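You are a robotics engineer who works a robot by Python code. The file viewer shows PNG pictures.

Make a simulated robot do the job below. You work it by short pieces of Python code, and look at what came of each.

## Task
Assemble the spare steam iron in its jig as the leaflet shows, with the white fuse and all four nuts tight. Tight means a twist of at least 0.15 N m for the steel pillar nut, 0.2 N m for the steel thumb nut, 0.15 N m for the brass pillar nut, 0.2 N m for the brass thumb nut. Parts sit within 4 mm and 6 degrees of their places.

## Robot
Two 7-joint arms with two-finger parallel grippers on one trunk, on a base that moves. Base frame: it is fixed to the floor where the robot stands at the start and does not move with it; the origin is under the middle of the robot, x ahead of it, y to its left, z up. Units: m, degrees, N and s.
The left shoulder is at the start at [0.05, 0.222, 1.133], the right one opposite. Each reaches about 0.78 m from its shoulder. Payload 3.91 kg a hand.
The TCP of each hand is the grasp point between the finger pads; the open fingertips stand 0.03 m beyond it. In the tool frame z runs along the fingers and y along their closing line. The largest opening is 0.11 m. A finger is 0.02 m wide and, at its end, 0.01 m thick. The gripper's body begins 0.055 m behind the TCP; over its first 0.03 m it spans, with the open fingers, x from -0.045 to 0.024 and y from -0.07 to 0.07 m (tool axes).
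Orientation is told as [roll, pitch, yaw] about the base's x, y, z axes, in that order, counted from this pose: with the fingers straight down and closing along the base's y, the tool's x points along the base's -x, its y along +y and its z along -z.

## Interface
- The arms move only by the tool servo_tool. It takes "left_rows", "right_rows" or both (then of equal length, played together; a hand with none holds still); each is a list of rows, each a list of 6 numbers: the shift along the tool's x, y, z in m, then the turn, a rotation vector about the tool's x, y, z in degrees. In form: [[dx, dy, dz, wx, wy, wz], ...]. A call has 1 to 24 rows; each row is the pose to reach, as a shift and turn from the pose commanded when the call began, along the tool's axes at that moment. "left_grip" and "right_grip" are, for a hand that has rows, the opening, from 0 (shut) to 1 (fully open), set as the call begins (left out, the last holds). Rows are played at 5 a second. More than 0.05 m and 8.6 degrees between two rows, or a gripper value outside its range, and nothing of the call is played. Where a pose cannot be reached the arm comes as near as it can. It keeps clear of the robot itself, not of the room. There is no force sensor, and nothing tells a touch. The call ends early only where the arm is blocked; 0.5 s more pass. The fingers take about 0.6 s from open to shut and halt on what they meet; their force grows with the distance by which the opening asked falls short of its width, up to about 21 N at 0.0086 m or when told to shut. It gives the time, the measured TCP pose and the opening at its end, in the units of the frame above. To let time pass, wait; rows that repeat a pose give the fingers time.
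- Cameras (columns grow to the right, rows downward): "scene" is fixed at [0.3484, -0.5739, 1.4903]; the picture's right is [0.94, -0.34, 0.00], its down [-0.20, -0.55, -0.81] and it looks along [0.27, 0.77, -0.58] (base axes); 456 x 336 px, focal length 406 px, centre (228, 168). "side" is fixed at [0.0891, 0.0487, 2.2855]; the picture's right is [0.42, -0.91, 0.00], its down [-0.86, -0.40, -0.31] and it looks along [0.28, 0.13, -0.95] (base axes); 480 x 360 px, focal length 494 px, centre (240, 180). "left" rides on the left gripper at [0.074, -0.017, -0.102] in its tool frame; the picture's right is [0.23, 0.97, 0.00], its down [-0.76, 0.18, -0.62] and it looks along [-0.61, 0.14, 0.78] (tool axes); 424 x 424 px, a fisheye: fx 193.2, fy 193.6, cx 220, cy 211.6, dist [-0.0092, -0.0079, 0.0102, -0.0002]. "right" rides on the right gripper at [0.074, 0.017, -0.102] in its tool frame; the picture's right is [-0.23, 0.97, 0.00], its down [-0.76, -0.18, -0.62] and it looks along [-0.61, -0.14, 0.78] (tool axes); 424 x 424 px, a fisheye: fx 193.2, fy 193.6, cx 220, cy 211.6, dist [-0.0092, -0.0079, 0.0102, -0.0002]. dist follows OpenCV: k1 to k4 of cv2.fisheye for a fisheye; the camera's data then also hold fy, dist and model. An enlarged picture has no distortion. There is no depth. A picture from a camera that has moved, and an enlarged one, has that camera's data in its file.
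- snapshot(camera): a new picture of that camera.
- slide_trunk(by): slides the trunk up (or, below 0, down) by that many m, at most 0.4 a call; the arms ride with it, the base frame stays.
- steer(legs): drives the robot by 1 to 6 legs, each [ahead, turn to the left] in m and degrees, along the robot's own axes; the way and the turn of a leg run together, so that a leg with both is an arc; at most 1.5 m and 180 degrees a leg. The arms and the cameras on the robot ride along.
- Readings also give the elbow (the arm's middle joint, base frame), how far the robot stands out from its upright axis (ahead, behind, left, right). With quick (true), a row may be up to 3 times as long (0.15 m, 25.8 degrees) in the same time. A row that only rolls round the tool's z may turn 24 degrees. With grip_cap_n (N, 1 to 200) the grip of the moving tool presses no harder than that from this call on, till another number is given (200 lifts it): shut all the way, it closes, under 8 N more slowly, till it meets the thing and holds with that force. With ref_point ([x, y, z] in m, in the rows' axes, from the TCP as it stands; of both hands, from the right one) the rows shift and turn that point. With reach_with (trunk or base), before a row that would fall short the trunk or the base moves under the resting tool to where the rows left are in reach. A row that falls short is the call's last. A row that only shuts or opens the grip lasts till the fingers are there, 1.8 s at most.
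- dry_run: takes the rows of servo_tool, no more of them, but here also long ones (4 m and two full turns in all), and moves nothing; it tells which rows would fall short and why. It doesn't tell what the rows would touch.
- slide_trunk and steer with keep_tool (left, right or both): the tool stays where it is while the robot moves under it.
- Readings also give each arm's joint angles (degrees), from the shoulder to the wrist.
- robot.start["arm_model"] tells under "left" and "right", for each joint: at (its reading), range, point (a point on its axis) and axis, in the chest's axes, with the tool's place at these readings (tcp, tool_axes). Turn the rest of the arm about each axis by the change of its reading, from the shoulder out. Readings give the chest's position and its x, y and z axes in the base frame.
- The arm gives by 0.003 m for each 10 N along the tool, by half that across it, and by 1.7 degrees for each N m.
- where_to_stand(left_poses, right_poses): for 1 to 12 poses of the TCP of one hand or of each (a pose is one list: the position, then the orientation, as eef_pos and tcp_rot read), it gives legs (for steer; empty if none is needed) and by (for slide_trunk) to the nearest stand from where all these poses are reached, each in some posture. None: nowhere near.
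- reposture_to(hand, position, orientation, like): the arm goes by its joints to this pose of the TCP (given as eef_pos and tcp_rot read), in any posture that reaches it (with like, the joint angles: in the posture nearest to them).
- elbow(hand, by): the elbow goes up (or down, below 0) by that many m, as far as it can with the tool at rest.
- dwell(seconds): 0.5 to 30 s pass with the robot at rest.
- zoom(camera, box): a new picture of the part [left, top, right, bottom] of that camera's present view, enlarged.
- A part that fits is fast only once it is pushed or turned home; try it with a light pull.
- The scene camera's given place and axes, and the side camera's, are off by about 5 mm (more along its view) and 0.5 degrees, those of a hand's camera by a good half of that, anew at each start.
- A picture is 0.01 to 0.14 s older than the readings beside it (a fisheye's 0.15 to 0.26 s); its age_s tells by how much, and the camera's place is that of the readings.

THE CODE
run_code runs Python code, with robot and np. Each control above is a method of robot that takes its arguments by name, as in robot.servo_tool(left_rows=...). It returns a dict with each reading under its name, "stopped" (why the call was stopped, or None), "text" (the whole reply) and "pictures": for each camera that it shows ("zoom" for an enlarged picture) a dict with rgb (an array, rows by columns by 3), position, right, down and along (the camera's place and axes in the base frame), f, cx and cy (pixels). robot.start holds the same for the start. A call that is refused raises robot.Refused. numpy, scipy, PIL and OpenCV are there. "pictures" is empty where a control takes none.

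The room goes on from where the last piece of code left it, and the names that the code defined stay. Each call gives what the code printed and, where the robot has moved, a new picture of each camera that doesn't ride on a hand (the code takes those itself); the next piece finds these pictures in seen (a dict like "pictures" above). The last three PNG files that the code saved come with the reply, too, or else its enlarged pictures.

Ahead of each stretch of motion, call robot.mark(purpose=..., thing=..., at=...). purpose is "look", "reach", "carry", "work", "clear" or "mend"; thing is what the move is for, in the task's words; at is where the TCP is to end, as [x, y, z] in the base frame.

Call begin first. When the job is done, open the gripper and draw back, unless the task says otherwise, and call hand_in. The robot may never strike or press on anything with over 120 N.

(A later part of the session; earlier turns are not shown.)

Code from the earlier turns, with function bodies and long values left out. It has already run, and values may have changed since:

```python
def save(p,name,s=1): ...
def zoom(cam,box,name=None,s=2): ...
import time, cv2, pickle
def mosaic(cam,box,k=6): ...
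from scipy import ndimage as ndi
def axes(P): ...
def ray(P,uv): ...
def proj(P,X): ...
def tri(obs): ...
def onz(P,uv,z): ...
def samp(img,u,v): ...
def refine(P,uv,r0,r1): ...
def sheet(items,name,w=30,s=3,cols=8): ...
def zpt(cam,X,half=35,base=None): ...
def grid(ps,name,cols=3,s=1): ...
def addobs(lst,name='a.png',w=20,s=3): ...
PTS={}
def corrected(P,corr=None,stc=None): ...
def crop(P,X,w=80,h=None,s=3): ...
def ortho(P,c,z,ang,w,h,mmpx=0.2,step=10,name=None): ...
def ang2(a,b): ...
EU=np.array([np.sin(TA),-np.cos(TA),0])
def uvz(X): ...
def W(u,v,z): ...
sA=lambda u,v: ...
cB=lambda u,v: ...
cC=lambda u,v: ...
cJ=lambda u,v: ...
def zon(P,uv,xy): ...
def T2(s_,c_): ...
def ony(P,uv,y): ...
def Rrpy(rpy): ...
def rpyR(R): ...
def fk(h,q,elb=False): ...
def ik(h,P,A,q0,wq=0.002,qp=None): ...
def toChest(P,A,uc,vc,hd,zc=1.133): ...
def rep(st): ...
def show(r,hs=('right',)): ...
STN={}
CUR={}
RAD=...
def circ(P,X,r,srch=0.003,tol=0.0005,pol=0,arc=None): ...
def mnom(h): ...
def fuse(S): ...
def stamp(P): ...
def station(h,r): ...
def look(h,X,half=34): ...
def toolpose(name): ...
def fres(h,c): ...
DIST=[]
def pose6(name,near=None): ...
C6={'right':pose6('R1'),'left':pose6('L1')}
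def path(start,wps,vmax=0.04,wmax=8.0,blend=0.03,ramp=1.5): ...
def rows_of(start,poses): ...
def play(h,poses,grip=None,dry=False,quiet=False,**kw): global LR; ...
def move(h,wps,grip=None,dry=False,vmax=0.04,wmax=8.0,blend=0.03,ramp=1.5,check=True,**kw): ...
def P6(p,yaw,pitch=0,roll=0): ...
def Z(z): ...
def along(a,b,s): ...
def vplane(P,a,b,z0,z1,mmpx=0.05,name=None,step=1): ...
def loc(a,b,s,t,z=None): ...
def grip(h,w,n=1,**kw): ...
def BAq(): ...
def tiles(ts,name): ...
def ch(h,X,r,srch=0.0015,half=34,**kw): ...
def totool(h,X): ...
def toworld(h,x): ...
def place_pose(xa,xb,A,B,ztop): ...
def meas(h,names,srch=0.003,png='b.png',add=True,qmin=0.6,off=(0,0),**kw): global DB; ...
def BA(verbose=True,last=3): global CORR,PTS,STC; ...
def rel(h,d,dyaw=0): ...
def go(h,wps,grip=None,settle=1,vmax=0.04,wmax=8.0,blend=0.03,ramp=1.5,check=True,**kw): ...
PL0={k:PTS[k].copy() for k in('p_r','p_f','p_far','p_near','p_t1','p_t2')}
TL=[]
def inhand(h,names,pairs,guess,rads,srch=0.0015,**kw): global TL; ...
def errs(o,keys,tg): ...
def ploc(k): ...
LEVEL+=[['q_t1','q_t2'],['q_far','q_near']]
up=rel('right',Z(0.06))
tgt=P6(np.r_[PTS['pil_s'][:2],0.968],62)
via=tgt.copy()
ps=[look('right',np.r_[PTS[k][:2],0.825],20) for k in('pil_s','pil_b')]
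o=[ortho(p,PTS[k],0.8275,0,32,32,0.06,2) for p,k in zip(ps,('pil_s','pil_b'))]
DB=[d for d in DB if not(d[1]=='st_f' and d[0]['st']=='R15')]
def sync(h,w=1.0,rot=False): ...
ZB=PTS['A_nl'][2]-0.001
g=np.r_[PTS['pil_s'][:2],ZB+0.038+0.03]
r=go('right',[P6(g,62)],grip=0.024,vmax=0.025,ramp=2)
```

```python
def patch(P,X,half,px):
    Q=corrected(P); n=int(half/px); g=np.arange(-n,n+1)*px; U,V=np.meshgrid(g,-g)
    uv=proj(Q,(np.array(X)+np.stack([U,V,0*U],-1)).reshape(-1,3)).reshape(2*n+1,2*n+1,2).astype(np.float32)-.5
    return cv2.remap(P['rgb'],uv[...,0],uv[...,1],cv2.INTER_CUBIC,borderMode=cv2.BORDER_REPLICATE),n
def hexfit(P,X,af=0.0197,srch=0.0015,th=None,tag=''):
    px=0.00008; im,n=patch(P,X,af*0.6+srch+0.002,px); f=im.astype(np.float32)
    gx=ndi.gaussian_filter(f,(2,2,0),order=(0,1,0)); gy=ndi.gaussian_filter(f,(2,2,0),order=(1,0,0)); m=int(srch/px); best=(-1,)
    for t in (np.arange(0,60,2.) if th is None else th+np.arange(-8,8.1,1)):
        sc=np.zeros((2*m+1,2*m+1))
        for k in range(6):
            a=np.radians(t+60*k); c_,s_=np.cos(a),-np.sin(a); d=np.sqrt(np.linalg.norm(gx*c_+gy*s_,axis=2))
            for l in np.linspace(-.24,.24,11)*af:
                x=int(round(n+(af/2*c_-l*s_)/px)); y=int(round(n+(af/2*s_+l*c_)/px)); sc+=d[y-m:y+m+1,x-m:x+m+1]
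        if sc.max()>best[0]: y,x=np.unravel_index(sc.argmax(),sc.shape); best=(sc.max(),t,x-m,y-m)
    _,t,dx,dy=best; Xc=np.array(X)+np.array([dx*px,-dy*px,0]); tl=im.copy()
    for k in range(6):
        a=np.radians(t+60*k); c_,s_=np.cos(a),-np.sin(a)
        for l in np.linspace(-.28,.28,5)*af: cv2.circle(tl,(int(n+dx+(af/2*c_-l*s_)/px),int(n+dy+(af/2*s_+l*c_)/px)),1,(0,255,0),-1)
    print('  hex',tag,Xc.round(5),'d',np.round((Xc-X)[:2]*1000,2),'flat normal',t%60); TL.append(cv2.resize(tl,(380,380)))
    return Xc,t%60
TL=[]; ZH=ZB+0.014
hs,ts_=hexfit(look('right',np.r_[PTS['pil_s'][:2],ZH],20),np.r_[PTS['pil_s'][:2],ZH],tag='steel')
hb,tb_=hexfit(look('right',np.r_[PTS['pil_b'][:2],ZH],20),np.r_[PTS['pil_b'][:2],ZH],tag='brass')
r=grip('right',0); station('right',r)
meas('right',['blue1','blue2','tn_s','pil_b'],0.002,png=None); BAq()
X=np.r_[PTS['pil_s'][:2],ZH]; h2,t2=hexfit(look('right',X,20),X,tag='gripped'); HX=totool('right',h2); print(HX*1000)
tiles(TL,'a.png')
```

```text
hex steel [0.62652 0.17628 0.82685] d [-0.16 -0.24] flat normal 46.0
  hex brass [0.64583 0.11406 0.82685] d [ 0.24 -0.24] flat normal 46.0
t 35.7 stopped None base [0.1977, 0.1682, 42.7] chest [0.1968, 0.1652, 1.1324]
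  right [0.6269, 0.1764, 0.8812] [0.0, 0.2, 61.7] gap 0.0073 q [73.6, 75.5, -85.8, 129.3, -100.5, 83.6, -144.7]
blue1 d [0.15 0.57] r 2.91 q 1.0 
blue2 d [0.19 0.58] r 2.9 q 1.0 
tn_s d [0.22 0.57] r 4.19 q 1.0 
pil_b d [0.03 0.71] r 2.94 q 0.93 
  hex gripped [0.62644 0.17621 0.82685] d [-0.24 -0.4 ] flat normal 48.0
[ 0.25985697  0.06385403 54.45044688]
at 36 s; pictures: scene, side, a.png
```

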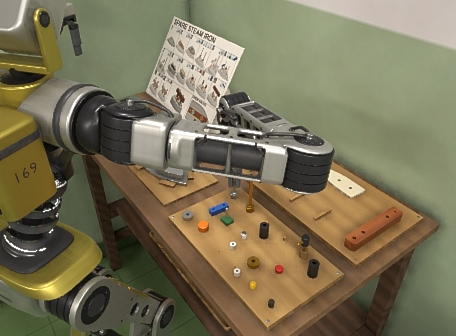

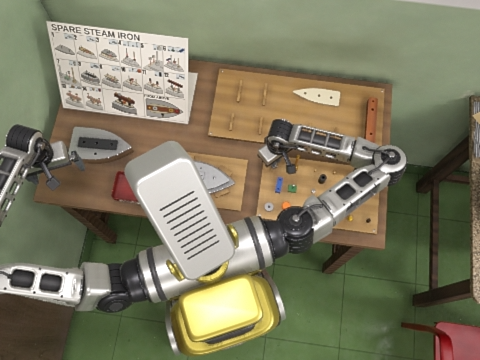

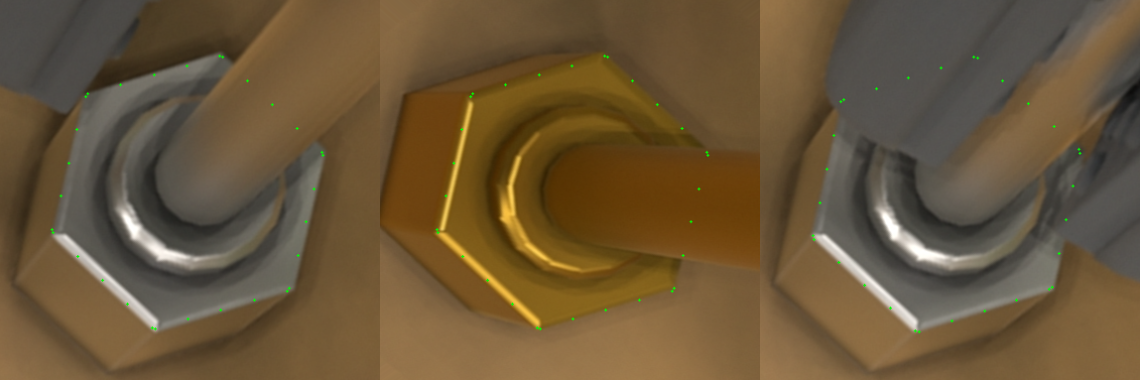

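```python
HB=0.0685
up=rel('right',Z(0.055)); H=P6(np.r_[PTS['st_r'][:2],PTS['st_r'][2]+0.005+HB],114); mid=H.copy(); mid[2]=up[2]
robot.mark(purpose='carry',thing='steel pillar nut',at=list(map(float,H[:3]-Z(0.006))))
r=go('right',[up,mid,H],vmax=0.03,blend=0.02,ramp=2)
meas('right',['q_t1','q_t2','q_far','q_near','st_f'],0.0015); BA(last=1); print(pose6(CUR['right']).round(4),C6['right'].round(4))
TL=[]; X=toworld('right',HX); h2,t2=hexfit(look('right',X,20),X); print('in hand',totool('right',h2)*1000,'err',(h2-PTS['st_r'])*1000); tiles(TL,'a.png')
save(STN[CUR['right']]['B'],'c.png',2)
```

```text
t 39.0 stopped None base [0.1977, 0.1682, 42.7] chest [0.1953, 0.1661, 1.1323]
  right [0.478, 0.4117, 0.9205] [-0.1, 0.3, 114.0] gap 0.0073 q [84.2, 18.4, -87.9, 105.3, -95.3, 92.0, -164.4]
q_t1 d [0.15 0.5 ] r 2.58 q 1.0 
q_t2 d [-0.01  0.46] r 2.59 q 1.0 
q_far d [0.22 0.44] r 2.9 q 1.0 
q_near d [0.04 0.69] r 2.93 q 0.93 
st_f d [0.02 0.63] r 2.05 q 1.0 
cost 33.7 n 220
right mount [  72.82   20.01 -103.65] [-0.02  0.21 -0.23] sd [0.2 0.3 0.4]
R18 [-0.01 -0.34  0.07] [-0.01  0.   -0.  ]
[ 4.779000e-01  4.111000e-01  9.208000e-01 -7.790000e-02  2.534000e-01
  1.140553e+02] [  0.4767   0.4095   0.9212   0.       0.     114.    ]
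  hex  [0.47807 0.41059 0.86636] d [-0.08 -0.08] flat normal 40.0
in hand [ 0.30029935  0.16951581 54.45048214] err [ 1.36911632  0.97042446 18.57279571]
at 39 s; pictures: scene, side, b.png, a.png, c.png
```

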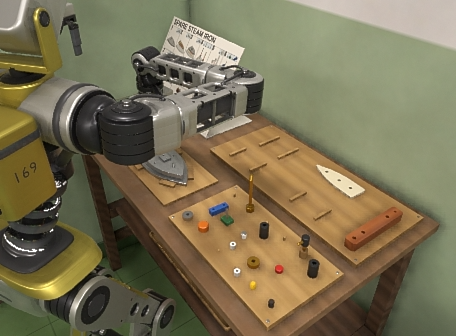

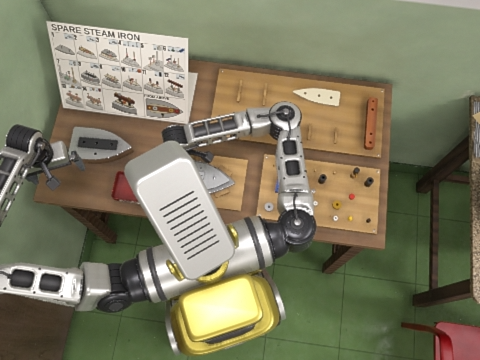

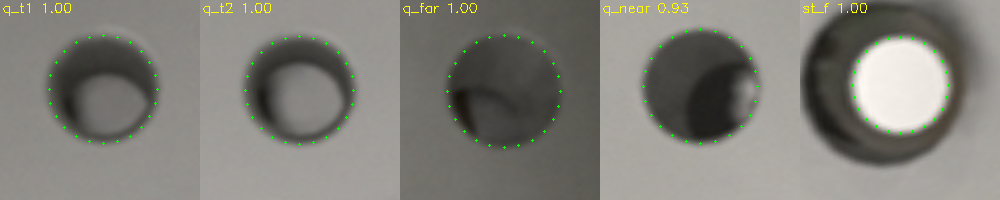

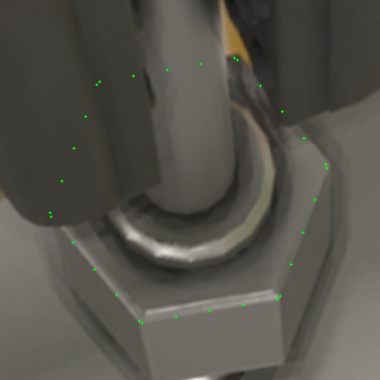

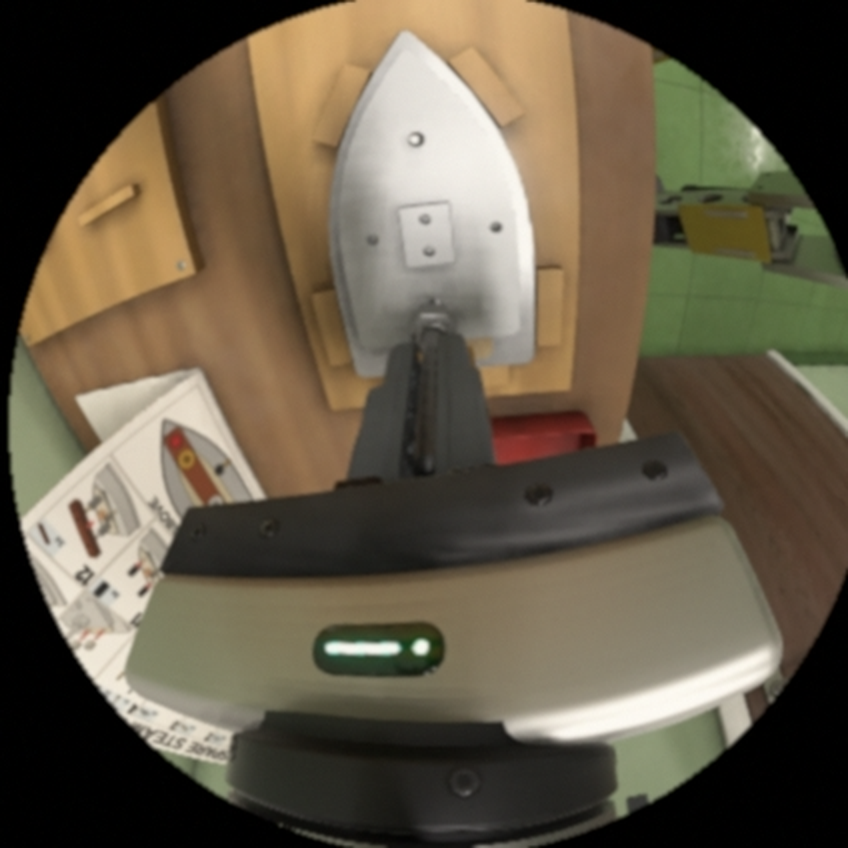

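```python
print(PTS['st_r'],PTS['st_f'],PTS['q_far'])
e=h2-PTS['st_r']+np.array([-.0001,.00023,0]); c=np.r_[-e[:2],0]
r=go('right',[rel('right',c+Z(-0.0025)),rel('right',c+Z(-0.0085))],vmax=0.002,blend=0.001,ramp=1)
def chk(marks,png='a.png',srch=0.0015,hsr=0.002):
    global TL
    meas('right',marks,srch,png=None); BAq(); v=pose6(CUR['right'],C6['right'][5]); print('pose',v.round(4),'true-cmd',((v-C6['right'])*[1e3,1e3,1e3,1,1,1]).round(2))
    TL=[]; X=toworld('right',HX); h2,t2=hexfit(look('right',X,20),X,srch=hsr); print('in hand',(totool('right',h2)*1000).round(2),'err',((h2-PTS[STUD])*1000).round(2)); tiles(TL,png); return h2,t2
STUD='st_r'
h2,t2=chk(['q_t1','q_t2','q_far','q_near','st_f'])
save(look('right',toworld('right',HX)-Z(0.01),25),'b.png',2)
```

```text
[0.4767056  0.40962283 0.84778873] [0.50228032 0.32661565 0.84776884] [0.51447441 0.37870227 0.83573543]
t 40.6 stopped None base [0.1977, 0.1682, 42.7] chest [0.1954, 0.1661, 1.1322]
  right [0.4771, 0.41, 0.9113] [-0.1, 0.2, 114.0] gap 0.0073 q [83.3, 18.6, -88.8, 105.8, -96.4, 91.1, -164.0]
q_t1 d [ 0.19 -0.02] r 2.57 q 0.97 
q_t2 d [0.13 0.08] r 2.58 q 1.0 
q_far d [0.07 0.13] r 2.87 q 1.0 
q_near d [0.13 0.03] r 2.93 q 0.93 
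st_f d [0.12 0.19] r 2.04 q 1.0 
pose [  0.4762   0.4092   0.9119  -0.208    0.1211 114.0038] true-cmd [ 0.81  0.88 -0.81 -0.21  0.12  0.  ]
  hex  [0.47636 0.40883 0.85747] d [-0.16 -0.08] flat normal 40.0
in hand [ 0.27  0.24 54.45] err [-0.37 -0.82  9.67]
at 41 s; pictures: scene, side, a.png, b.png
```

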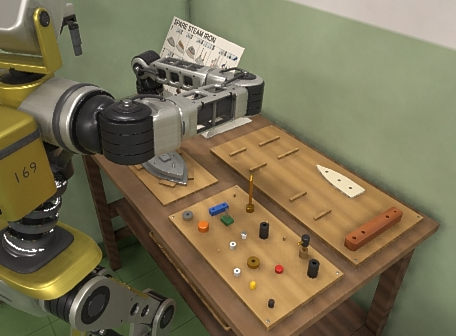

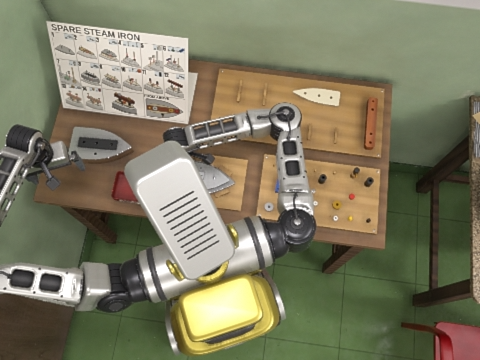

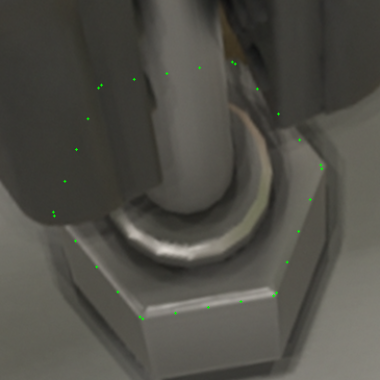

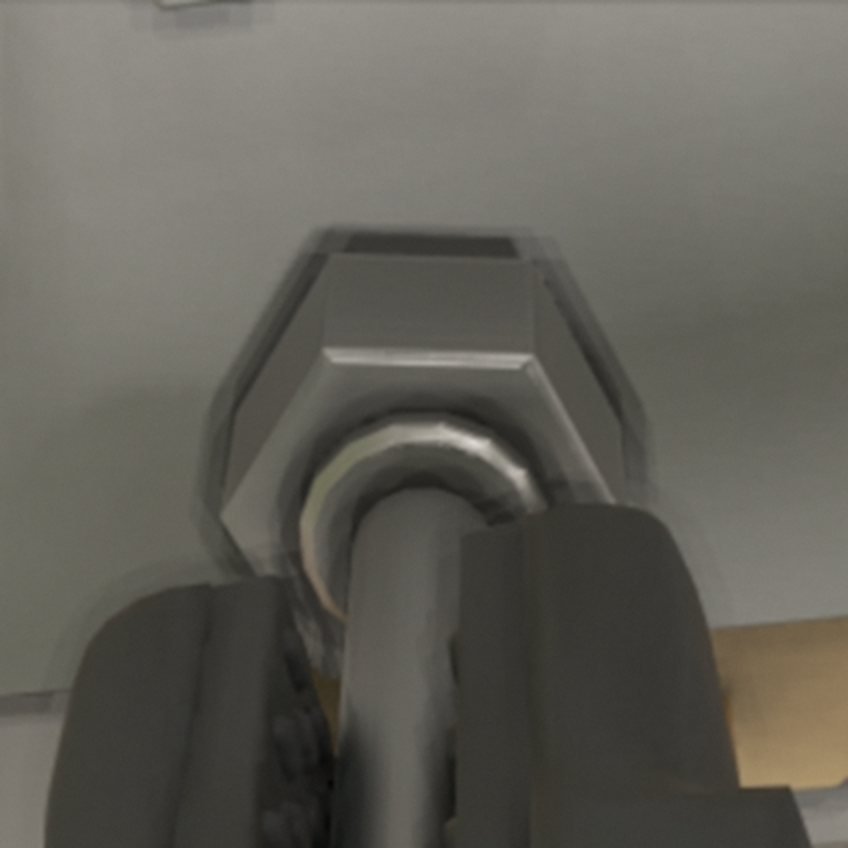

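```python
r=go('right',[rel('right',np.array([.0004,.0005,-0.004]))],vmax=0.002,ramp=1)
h2,t2=chk(['q_t1','q_t2','q_far','q_near','st_f'])
```

```text
t 41.7 stopped None base [0.1977, 0.1682, 42.7] chest [0.1953, 0.166, 1.1323]
  right [0.4768, 0.4101, 0.9095] [-0.1, 0.3, 114.0] gap 0.0073 q [83.1, 18.5, -88.9, 105.5, -96.6, 90.9, -164.2]
q_t1 d [ 0.19 -0.24] r 2.59 q 1.0 
q_t2 d [ 0.26 -0.31] r 2.59 q 1.0 
q_far d [ 0.29 -0.2 ] r 2.88 q 0.97 
q_near d [ 0.18 -0.37] r 2.94 q 0.96 
st_f d [ 0.3  -0.37] r 2.05 q 1.0 
pose [ 4.768000e-01  4.097000e-01  9.093000e-01 -3.470000e-02  2.382000e-01
  1.139964e+02] true-cmd [ 0.94  0.92  0.61 -0.03  0.24 -0.  ]
  hex  [0.4767  0.40936 0.85488] d [-0.24  0.08] flat normal 40.0
in hand [ 0.09  0.25 54.45] err [-0.05 -0.24  7.1 ]
at 42 s; pictures: scene, side, a.png
```

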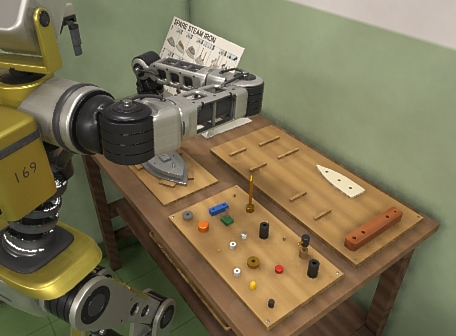

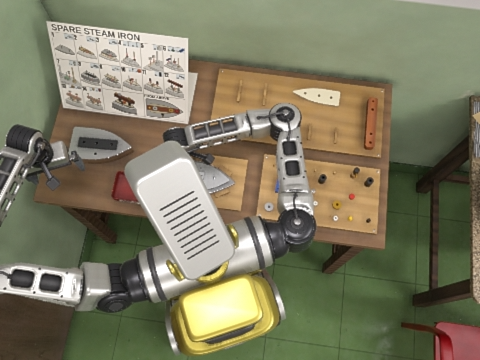

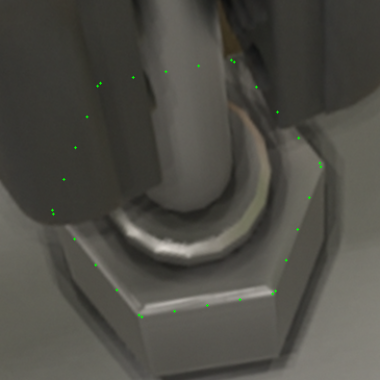

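```python
def spin(h,dyaw,dz=0,dxy=(0,0),grip=None,step=23,settle=1,pre=0,**kw):
    ps=path(C6[h],[rel(h,np.r_[dxy,dz],dyaw)],wmax=step,ramp=1.2)
    ps=np.vstack([[C6[h]]]*pre+[ps]+[ps[-1:]]*settle)
    quick=bool(abs(dz)>0 or np.any(np.array(dxy)!=0))
    r=play(h,ps,grip,**({'quick':True} if quick else {}),**kw)
    if settle: station(h,r)
    return r
robot.mark(purpose='work',thing='steel pillar nut',at=list(map(float,C6['right'][:3]-Z(0.005))))
print(robot.dry_run(right_rows=rows_of(C6['right'],path(C6['right'],[rel('right',Z(-.0015),-326)],wmax=23,ramp=1.2)))['text'])
r=spin('right',-326,-0.0015)
h2,t2=chk(['q_t1','q_t2','q_far','q_near','st_f'],srch=0.002)
save(STN[CUR['right']]['B'],'c.png',2)
```

```text
every row is in reach
t 45.3 stopped None base [0.1977, 0.1682, 42.7] chest [0.1953, 0.166, 1.1321]
  right [0.4771, 0.4096, 0.9081] [0.1, 0.1, 147.5] gap 0.0073 q [70.4, 17.0, -75.6, 105.5, -106.2, 102.9, 159.6]
q_t1 d [-1.73 -1.17] r 2.46 q 0.68 
q_t2 d [-2.52 -1.26] r 2.64 q 1.0 NO
q_far d [-1.89 -2.23] r 2.88 q 0.93 NO
q_near d [-2.7   0.19] r 2.91 q 1.0 NO
st_f d [-1.54  1.03] r 1.92 q 0.46 NO
pose [ 4.777000e-01  4.100000e-01  9.084000e-01 -3.650000e-02  1.705000e-01
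 -2.124982e+02] true-cmd [ 1.88  1.22  1.14 -0.04  0.17 -0.5 ]
  hex  [0.47798 0.40978 0.85391] d [-0.08  0.  ] flat normal 14.0
in hand [ 0.19  0.11 54.45] err [1.38 0.27 6.12]
at 45 s; pictures: scene, side, a.png, c.png
```

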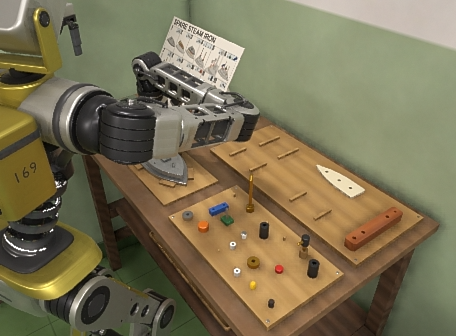

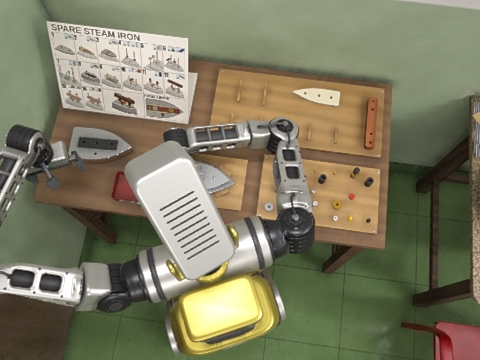

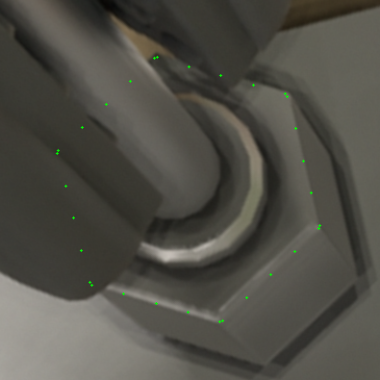

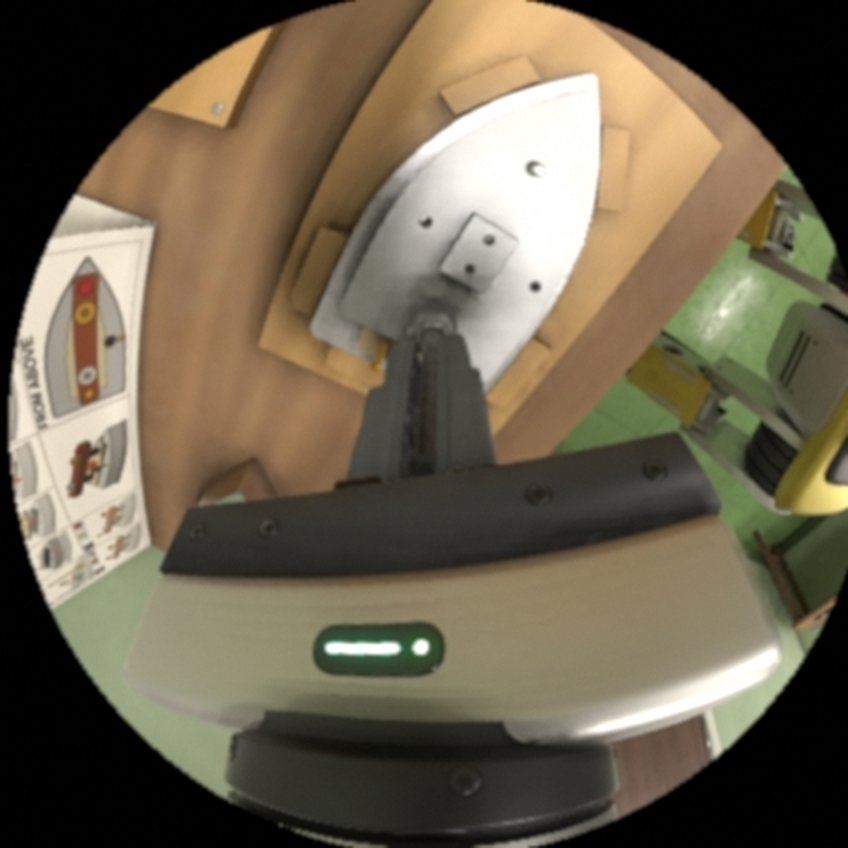

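```python
DB=[d for d in DB if d[0]['st']!=CUR['right']]
r=grip('right',0.02,1)
r=spin('right',326,0,settle=2)
def hexz(marks,stud,z0,th=None):
    """height of the hexagon's top, given that it is centred on the stud"""
    global TL
    meas('right',marks,0.002,png=None); BAq(); v=pose6(CUR['right'],C6['right'][5]); print('pose',v.round(4),'true-cmd',((v-C6['right'])*[1e3,1e3,1e3,1,1,1]).round(2))
    TL=[]; X=np.r_[PTS[stud][:2],z0]; P=look('right',X,20); h,t=hexfit(P,X,srch=0.002,th=th); Q=corrected(P)
    z=zon(Q,proj(Q,h),PTS[stud]); print('hex top z',round(z,5),'gap to plate',round((z+0.0006-0.014-PTS['q_far'][2])*1000,2),'tool off stud',((v[:2]-PTS[stud][:2])*1000).round(2)); tiles(TL,'a.png'); return z,t,v
z,t,v=hexz(['q_t1','q_t2','q_far','q_near','st_f'],'st_r',0.8535)
```

```text
t 45.8 stopped None base [0.1977, 0.1682, 42.7] chest [0.1953, 0.166, 1.1321]
  right [0.4764, 0.4089, 0.9068] [0.1, 0.1, 147.4] gap 0.0203 q [70.2, 17.0, -75.8, 105.5, -106.5, 102.7, 159.7]
t 49.5 stopped None base [0.1977, 0.1682, 42.7] chest [0.1954, 0.166, 1.1321]
  right [0.4767, 0.4088, 0.9071] [0.1, -0.3, 114.0] gap 0.0203 q [85.1, 18.9, -91.7, 105.7, -95.4, 87.9, -164.2]
q_t1 d [-0.12 -0.08] r 2.6 q 1.0 
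q_t2 d [-0.15 -0.11] r 2.61 q 1.0 
q_far d [-0.04  0.02] r 2.9 q 1.0 
q_near d [-0.25 -0.24] r 2.94 q 0.93 
st_f d [ 0.   -0.32] r 2.05 q 1.0 
pose [ 4.768000e-01  4.095000e-01  9.067000e-01  3.210000e-02 -3.337000e-01
  1.140277e+02] true-cmd [ 1.    0.69 -0.54  0.03 -0.33  0.03]
  hex  [0.4768  0.40957 0.8535 ] d [0.08 0.  ] flat normal 14.0
hex top z 0.85347 gap to plate 4.39 tool off stud [ 0.12 -0.06]
at 50 s; pictures: scene, side, a.png
```

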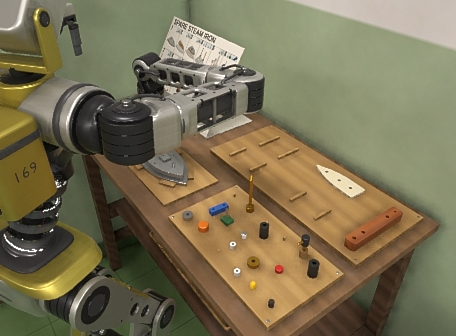

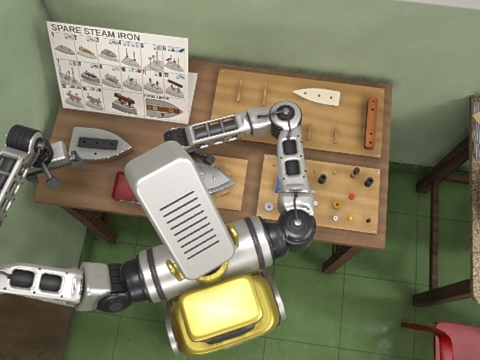

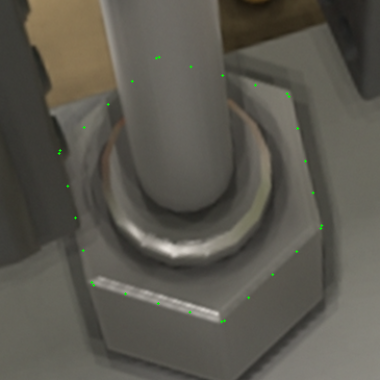

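```python
MK=['q_t1','q_t2','q_far','q_near','st_f']
def stroke(stud,z,t,v,ang=326,dz=-0.0012):
    grip('right',0,1,quiet=True)
    r=spin('right',-ang,dz,settle=0); print('  end yaw',r['right_tcp_rot'][2],'z',r['right_eef_pos'][2])
    grip('right',0.018,1,quiet=True)
    spin('right',ang,0,settle=2,quiet=True)
    z2,t2,v2=hexz(MK,stud,z+dz); lag=((t2-(t-ang))+30)%60-30
    print('>> dz',round((z2-z)*1000,2),'lag',lag); return z2,t2,v2,lag
for i in range(2):
    z,t,v,lag=stroke('st_r',z,t,v)
    if abs(lag)>6: break
```

```text
t 54.1 stopped None base [0.1977, 0.1682, 42.7] chest [0.1956, 0.1664, 1.1303]
  right [0.477, 0.4101, 0.9061] [0.1, 0.1, 147.7] gap 0.0075 q [71.3, 17.3, -76.8, 105.6, -105.5, 101.7, 159.8]
  end yaw 147.7 z 0.9061
q_t1 d [0.05 0.3 ] r 2.59 q 1.0 
q_t2 d [-0.    0.32] r 2.61 q 1.0 
q_far d [0.08 0.37] r 2.88 q 0.94 
q_near d [-0.07  0.33] r 2.94 q 0.94 
st_f d [0.04 0.18] r 2.04 q 1.0 
pose [ 4.765000e-01  4.096000e-01  9.056000e-01 -1.445000e-01  4.220000e-02
  1.139588e+02] true-cmd [ 0.64  0.77 -0.45 -0.14  0.04 -0.04]
  hex  [0.47704 0.40983 0.85227] d [0.32 0.24] flat normal 46.0
hex top z 0.85268 gap to plate 3.56 tool off stud [-0.25  0.  ]
>> dz -0.8 lag -2.0
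t 63.2 stopped None base [0.1977, 0.1682, 42.7] chest [0.1959, 0.1666, 1.1303]
  right [0.4767, 0.4093, 0.9049] [-0.1, 0.1, 147.0] gap 0.0075 q [70.6, 17.2, -76.2, 105.6, -106.2, 102.3, 160.1]
  end yaw 147.0 z 0.9049
q_t1 d [-0.34 -0.32] r 2.58 q 1.0 
q_t2 d [-0.32 -0.26] r 2.6 q 1.0 
q_far d [-0.38 -0.21] r 2.88 q 0.93 
q_near d [-0.22 -0.39] r 2.92 q 0.93 
st_f d [-0.23 -0.18] r 2.04 q 1.0 
pose [ 4.762000e-01  4.089000e-01  9.041000e-01  1.078000e-01 -8.650000e-02
  1.137863e+02] true-cmd [ 0.32  0.09 -0.76  0.11 -0.09 -0.21]
  hex  [0.47678 0.40942 0.85148] d [ 0.08 -0.16] flat normal 20.0
hex top z 0.85113 gap to plate 2.04 tool off stud [-0.54 -0.67]
>> dz -1.55 lag 0.0
at 68 s; pictures: scene, side, a.png
```

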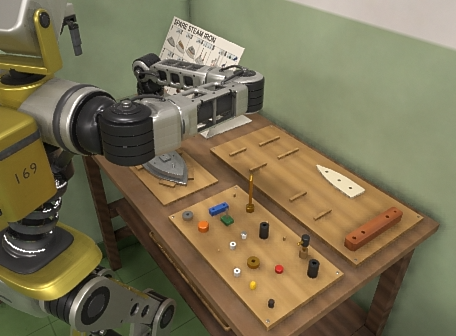

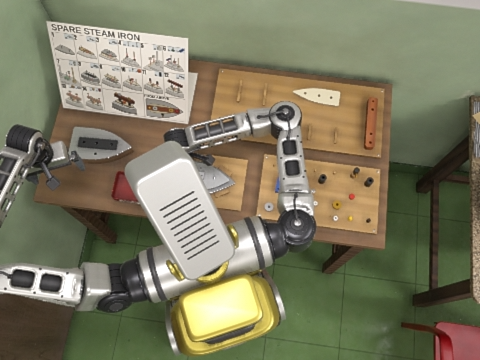

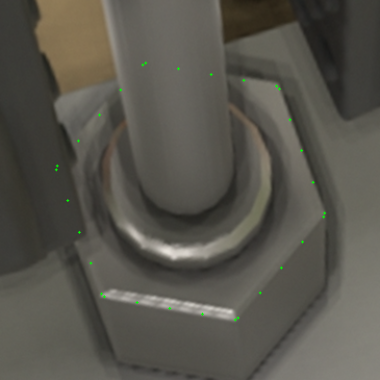

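```python
C6['right'][:3]+=0  # same centre
for i in range(2):
    z0=z
    z,t,v,lag=stroke('st_r',z,t,v,dz=-0.001)
    if abs(lag)>6 or z0-z<0.0004: break
save(look('right',np.r_[PTS['st_r'][:2],0.84],22),'b.png',2)
```

```text
t 71.7 stopped None base [0.1977, 0.1682, 42.7] chest [0.1959, 0.1666, 1.1305]
  right [0.4763, 0.4102, 0.9035] [0.0, 0.0, 147.6] gap 0.0073 q [71.4, 17.6, -77.3, 105.7, -105.5, 101.0, 159.9]
  end yaw 147.6 z 0.9035
q_t1 d [ 0.22 -0.61] r 2.58 q 1.0 
q_t2 d [ 0.21 -0.57] r 2.6 q 1.0 
q_far d [ 0.14 -0.47] r 2.88 q 0.93 
q_near d [ 0.23 -0.62] r 2.94 q 1.0 
st_f d [ 0.27 -0.52] r 2.04 q 1.0 
pose [ 4.761000e-01  4.089000e-01  9.032000e-01 -1.188000e-01 -6.200000e-02
  1.138744e+02] true-cmd [ 0.27  0.1  -0.67 -0.12 -0.06 -0.13]
  hex  [0.47672 0.40947 0.85013] d [ 0.   -0.08] flat normal 54.0
hex top z 0.84996 gap to plate 0.92 tool off stud [-0.6  -0.62]
>> dz -1.16 lag 0.0
t 80.1 stopped None base [0.1977, 0.1682, 42.7] chest [0.1958, 0.1665, 1.1322]
  right [0.4773, 0.4088, 0.9027] [0.0, 0.2, 147.5] gap 0.0075 q [71.2, 17.3, -77.4, 105.5, -105.8, 101.2, 160.0]
  end yaw 147.5 z 0.9027
q_t1 d [-0.51  0.08] r 2.6 q 0.99 
q_t2 d [-0.49  0.07] r 2.61 q 1.0 
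q_far d [-0.42  0.19] r 2.87 q 0.99 
q_near d [-0.58 -0.08] r 2.94 q 0.93 
st_f d [-0.2   0.02] r 2.04 q 1.0 
pose [ 4.762000e-01  4.089000e-01  9.023000e-01 -1.168000e-01 -7.350000e-02
  1.139592e+02] true-cmd [ 0.39  0.06 -0.48 -0.12 -0.07 -0.04]
  hex  [0.47685 0.40987 0.84896] d [0.16 0.32] flat normal 26.0
hex top z 0.84957 gap to plate 0.52 tool off stud [-0.47 -0.67]
>> dz -0.4 lag -2.0
at 84 s; pictures: scene, side, a.png, b.png
```

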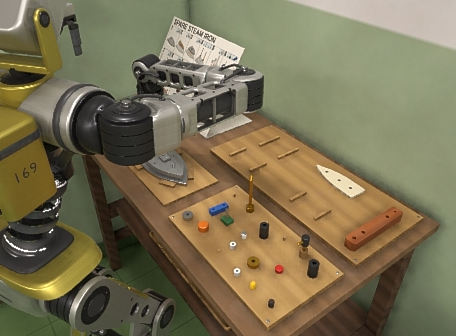

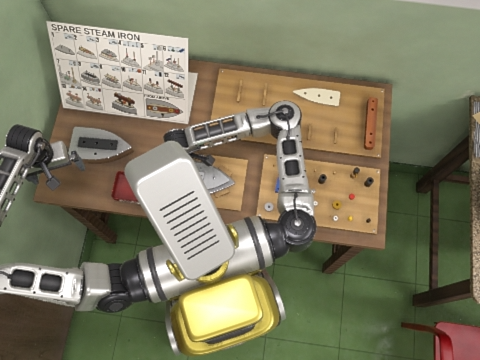

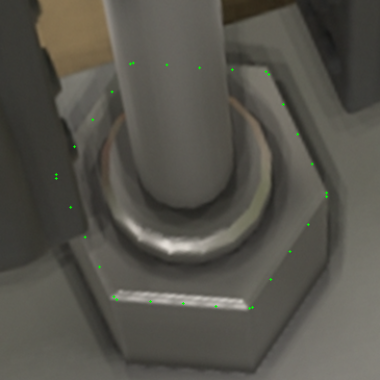

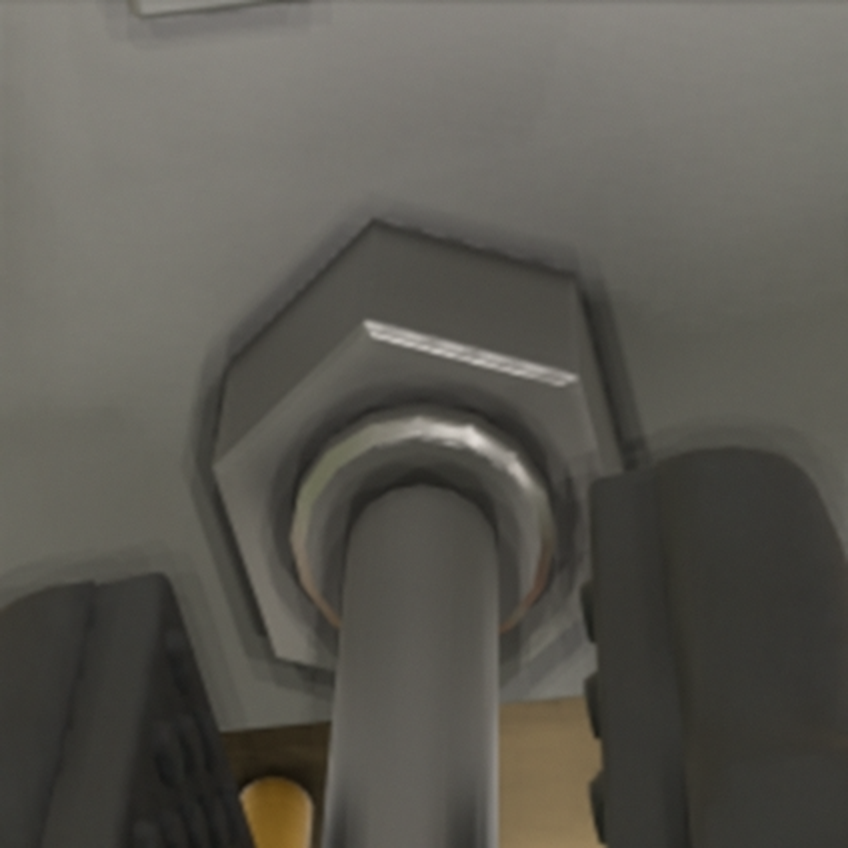

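```python
def hexfine(P,X,t,af=0.0197):
    """finer angle and centre from the sharpest edge points"""
    px=0.00005; im,n=patch(P,X,0.015,px); f=im.astype(np.float32)
    gx=ndi.gaussian_filter(f,(2.5,2.5,0),order=(0,1,0)); gy=ndi.gaussian_filter(f,(2.5,2.5,0),order=(1,0,0)); E=[]
    for k in range(6):
        a=np.radians(t+60*k); c_,s_=np.cos(a),-np.sin(a); ls=np.linspace(-.22,.22,15)*af; rs=af/2+np.arange(-.0004,.00041,.00002)
        xs=n+(rs[None]*c_-ls[:,None]*s_)/px; ys=n+(rs[None]*s_+ls[:,None]*c_)/px
        d=np.linalg.norm(samp(gx,xs+.5,ys+.5)*c_+samp(gy,xs+.5,ys+.5)*s_,axis=2); j=d.argmax(1); w=d.max(1)
        ok=(j>0)&(j<len(rs)-1)
        if ok.sum()>=11:
            p=np.polyfit(ls[ok],rs[j[ok]],1); rms=np.std(np.polyval(p,ls[ok])-rs[j[ok]])
            if rms<0.00005: E.append((t-np.degrees(p[0]),rms))
    return (np.average([e[0] for e in E],weights=[1/(e[1]+1e-5)**2 for e in E]) if E else t),[round(e[0],1) for e in E]
X=np.r_[PTS['st_r'][:2],0.8492]; P=look('right',X,20); h,t=hexfit(P,X); print(hexfine(P,h,t)); tprev=hexfine(P,h,t)[0]
grip('right',0,1,quiet=True)
r=spin('right',-170,-0.0003,step=18,settle=2)
meas('right',['pin_n','pin_f'],0.002,pol=-1,tol=0.0003,png=None); meas('right',['q_far','q_near','B_nl'],0.002); BAq(); print(pose6(CUR['right']),C6['right'])
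TL=[]; P=look('right',X,20); h,t=hexfit(P,X); print(hexfine(P,h,t),'expected if free',(tprev-170)%60); tiles(TL,'a.png')
```

```text
hex  [0.47685 0.40979 0.8492 ] d [0.16 0.24] flat normal 26.0
(np.float64(26.31554578223155), [np.float64(26.3), np.float64(26.3), np.float64(26.3)])
t 87.6 stopped None base [0.1977, 0.1682, 42.7] chest [0.196, 0.1665, 1.1322]
  right [0.4768, 0.4088, 0.9031] [0.0, 0.1, -56.5] gap 0.0074 q [79.5, 18.7, -86.3, 105.7, -99.6, 92.9, 5.7]
pin_n d [-0.6  -0.45] r 1.13 q 1.0 
pin_f d [-0.57 -0.38] r 1.15 q 1.0 
q_far d [ 1.05 -1.05] r 2.86 q 0.4 NO
q_near d [-0.39 -0.41] r 2.85 q 0.79 
B_nl d [ 0.05 -0.5 ] r 3.29 q 0.88 
[  0.47726868   0.40854328   0.901794     0.06183126   0.10421819
 -56.41076968] [  0.47583751   0.40882012   0.90252407   0.           0.
 -56.        ]
  hex  [0.47693 0.40899 0.8492 ] d [ 0.24 -0.56] flat normal 24.0
(np.float64(23.532902849977816), [np.float64(23.5)]) expected if free 36.31554578223154
at 88 s; pictures: scene, side, b.png, a.png
```

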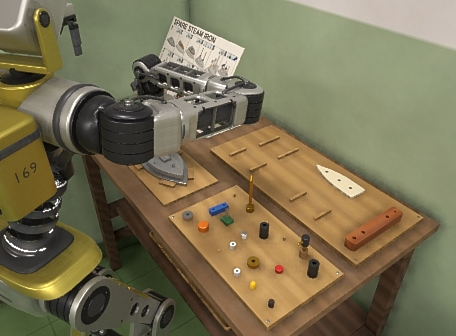

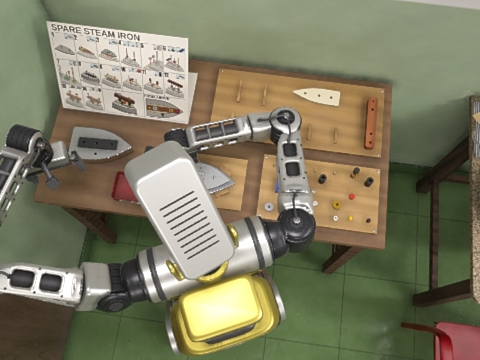

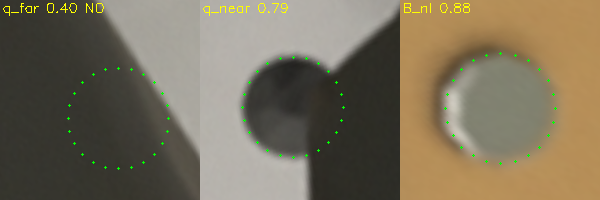

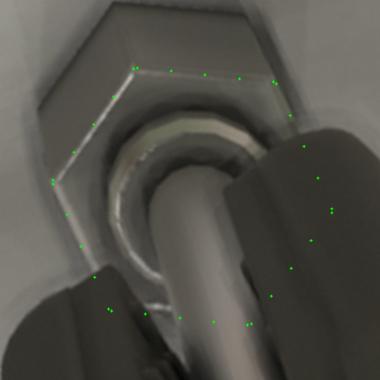

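```python
def at_tool(Xw,xt,yaw,pitch=0,roll=0): return P6(np.array(Xw)-Rrpy([roll,pitch,yaw])@np.array(xt),yaw,pitch,roll)
OFF=np.array([0.0006,0.0002,-0.0005])
Hp=np.r_[PTS['st_r'][:2],0.847]-OFF; yw=-66.5
d0=C6['right'][2]-Hp[2]
wps=[at_tool(Hp,(0,0,d0),-56+(yw+56)*f,25*f) for f in(0.3,0.6,0.85)]+[at_tool(Hp,(0,0,d0-0.008),yw,25),at_tool(Hp,(0,0,0.024),yw,25)]
for w in wps:
    R=Rrpy(w[3:]); print((R.T@(Hp+Z(0.099)-w[:3])*1000).round(1))
robot.mark(purpose='work',thing='steel pillar nut',at=list(map(float,wps[-1][:3]+OFF)))
grip('right',0.029,1,quiet=True)
r=go('right',wps,vmax=0.012,wmax=7,blend=0.004,settle=2)
meas('right',['pin_n','pin_f'],0.002,pol=-1,tol=0.0003,png='b.png'); BAq(); v=pose6(CUR['right']); print(v.round(4),((v-C6['right'])*[1e3,1e3,1e3,1,1,1]).round(2)); print('hex point in tool',totool('right',Hp+OFF)*1000)
save(STN[CUR['right']]['B'],'a.png',2); save(look('right',Hp,30),'c.png',2)
```

```text
[ 12.9   0.  -43.1]
[ 25.6  -0.  -40.6]
[ 35.9   0.  -37.2]
[ 41.8   0.  -42.7]
[ 41.8  -0.  -65.7]
t 90.3 stopped None base [0.1977, 0.1682, 42.7] chest [0.1956, 0.1661, 1.1335]
  right [0.4804, 0.3983, 0.8687] [0.2, 24.8, -66.8] gap 0.0295 q [66.5, 35.8, -83.6, 119.6, -115.7, 68.4, 12.8]
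pin_n d [-0.74 -0.32] r 1.13 q 1.0 
pin_f d [-0.79 -0.25] r 1.16 q 1.0 
[  0.4807   0.3988   0.8683   0.1737  24.8252 -66.7663] [ 0.59 -1.19 -0.95  0.17 -0.17 -0.27]
hex point in tool [ 1.42050791  0.43292134 24.12691915]
at 90 s; pictures: scene, side, b.png, a.png, c.png
```

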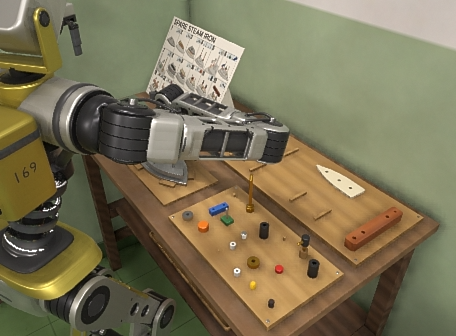

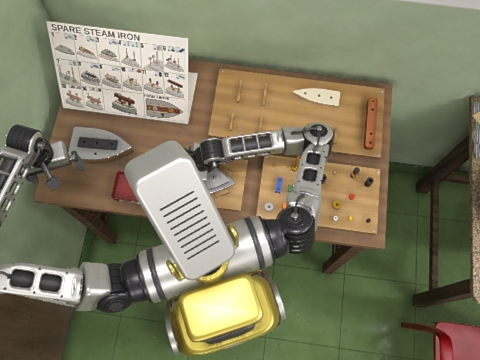

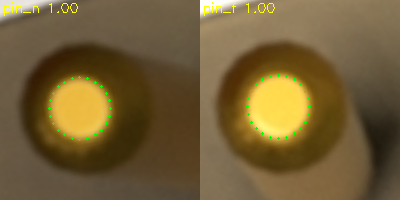

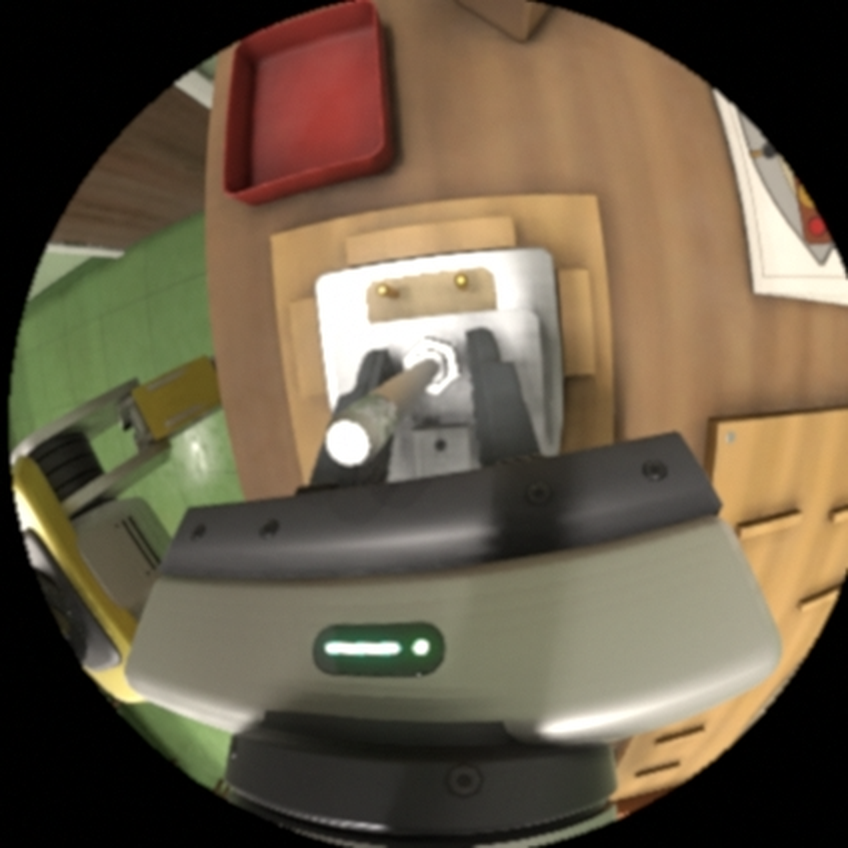

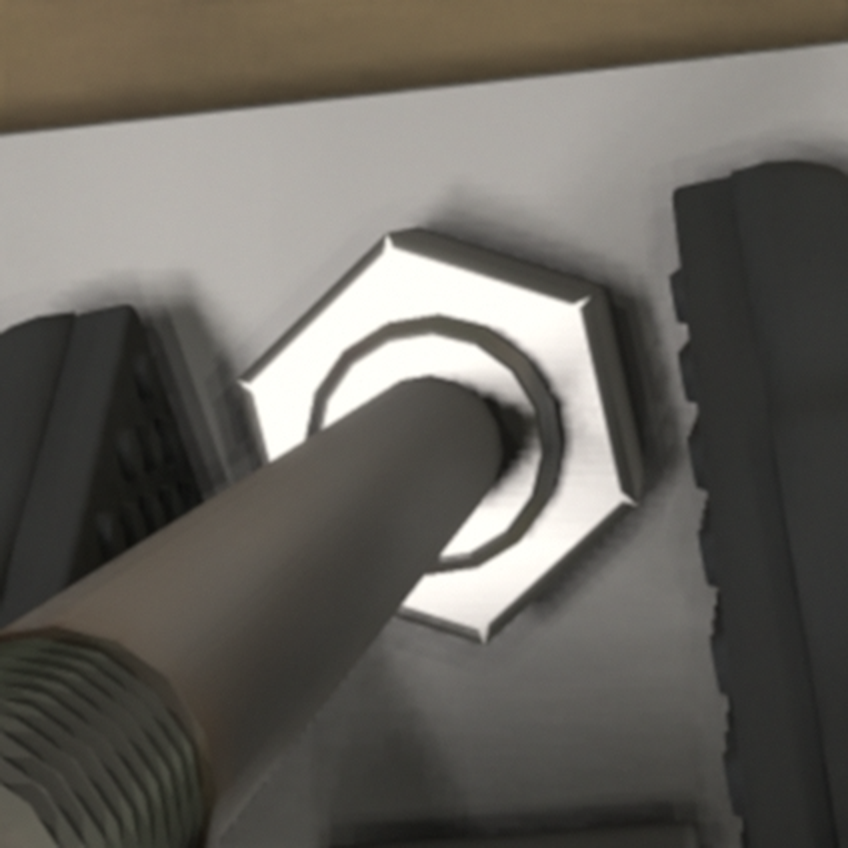

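```python
XP=totool('right',Hp+OFF); PIV=C6['right'][:3]+Rrpy(C6['right'][3:])@XP
X=np.r_[PTS['st_r'][:2],0.8492]
def hexang(stud,z=0.8492):
    global TL
    TL=[]; X=np.r_[PTS[stud][:2],z]; P=look('right',X,22); h,t=hexfit(P,X); a=hexfine(P,h,t); tiles(TL,'a.png'); print('hex angle',a); return a[0]
a0=hexang('st_r')
r=grip('right',0,2,grip_cap_n=17)
def nip(d):
    y0=C6['right'][5]; ps=[at_tool(PIV,XP,y0-d*f,C6['right'][4]) for f in np.linspace(0,1,int(np.ceil(abs(d)/4))+1)[1:]]
    r=play('right',ps+ps[-1:]); station('right',r); return r
r=nip(16)
meas('right',['pin_n','pin_f'],0.002,pol=-1,tol=0.0003,png=None); BAq(); v=pose6(CUR['right']); print(v.round(4),((v-C6['right'])*[1e3,1e3,1e3,1,1,1]).round(2))
a1=hexang('st_r'); save(look('right',Hp,30),'c.png',2)
```

```text
hex  [0.4763 0.4091 0.8492] d [-0.32 -0.4 ] flat normal 24.0
hex angle (np.float64(23.44757839608117), [np.float64(23.4), np.float64(23.7), np.float64(23.4), np.float64(23.1)])
t 91.3 stopped None base [0.1977, 0.1682, 42.7] chest [0.1957, 0.1662, 1.1335]
  right [0.4806, 0.3993, 0.8684] [0.2, 24.9, -66.6] gap 0.0198 q [66.5, 35.8, -83.6, 119.6, -115.7, 68.3, 12.6]
t 92.9 stopped None base [0.1977, 0.1682, 42.7] chest [0.1958, 0.1662, 1.1334]
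  right [0.4792, 0.3981, 0.8677] [0.3, 25.0, -82.4] gap 0.0197 q [64.3, 33.9, -83.0, 123.0, -125.7, 74.1, 33.5]
pin_n d [0.24 0.35] r 1.14 q 1.0 
pin_f d [0.14 0.45] r 1.16 q 1.0 
[  0.4782   0.398    0.8678   0.3203  24.9527 -82.3145] [ 1.24 -1.28 -1.41  0.32 -0.05  0.19]
  hex  [0.47607 0.40936 0.8492 ] d [-0.56 -0.16] flat normal 8.0
hex angle (np.float64(7.113195460648096), [np.float64(7.4), np.float64(6.7)])
at 93 s; pictures: scene, side, a.png, c.png
```

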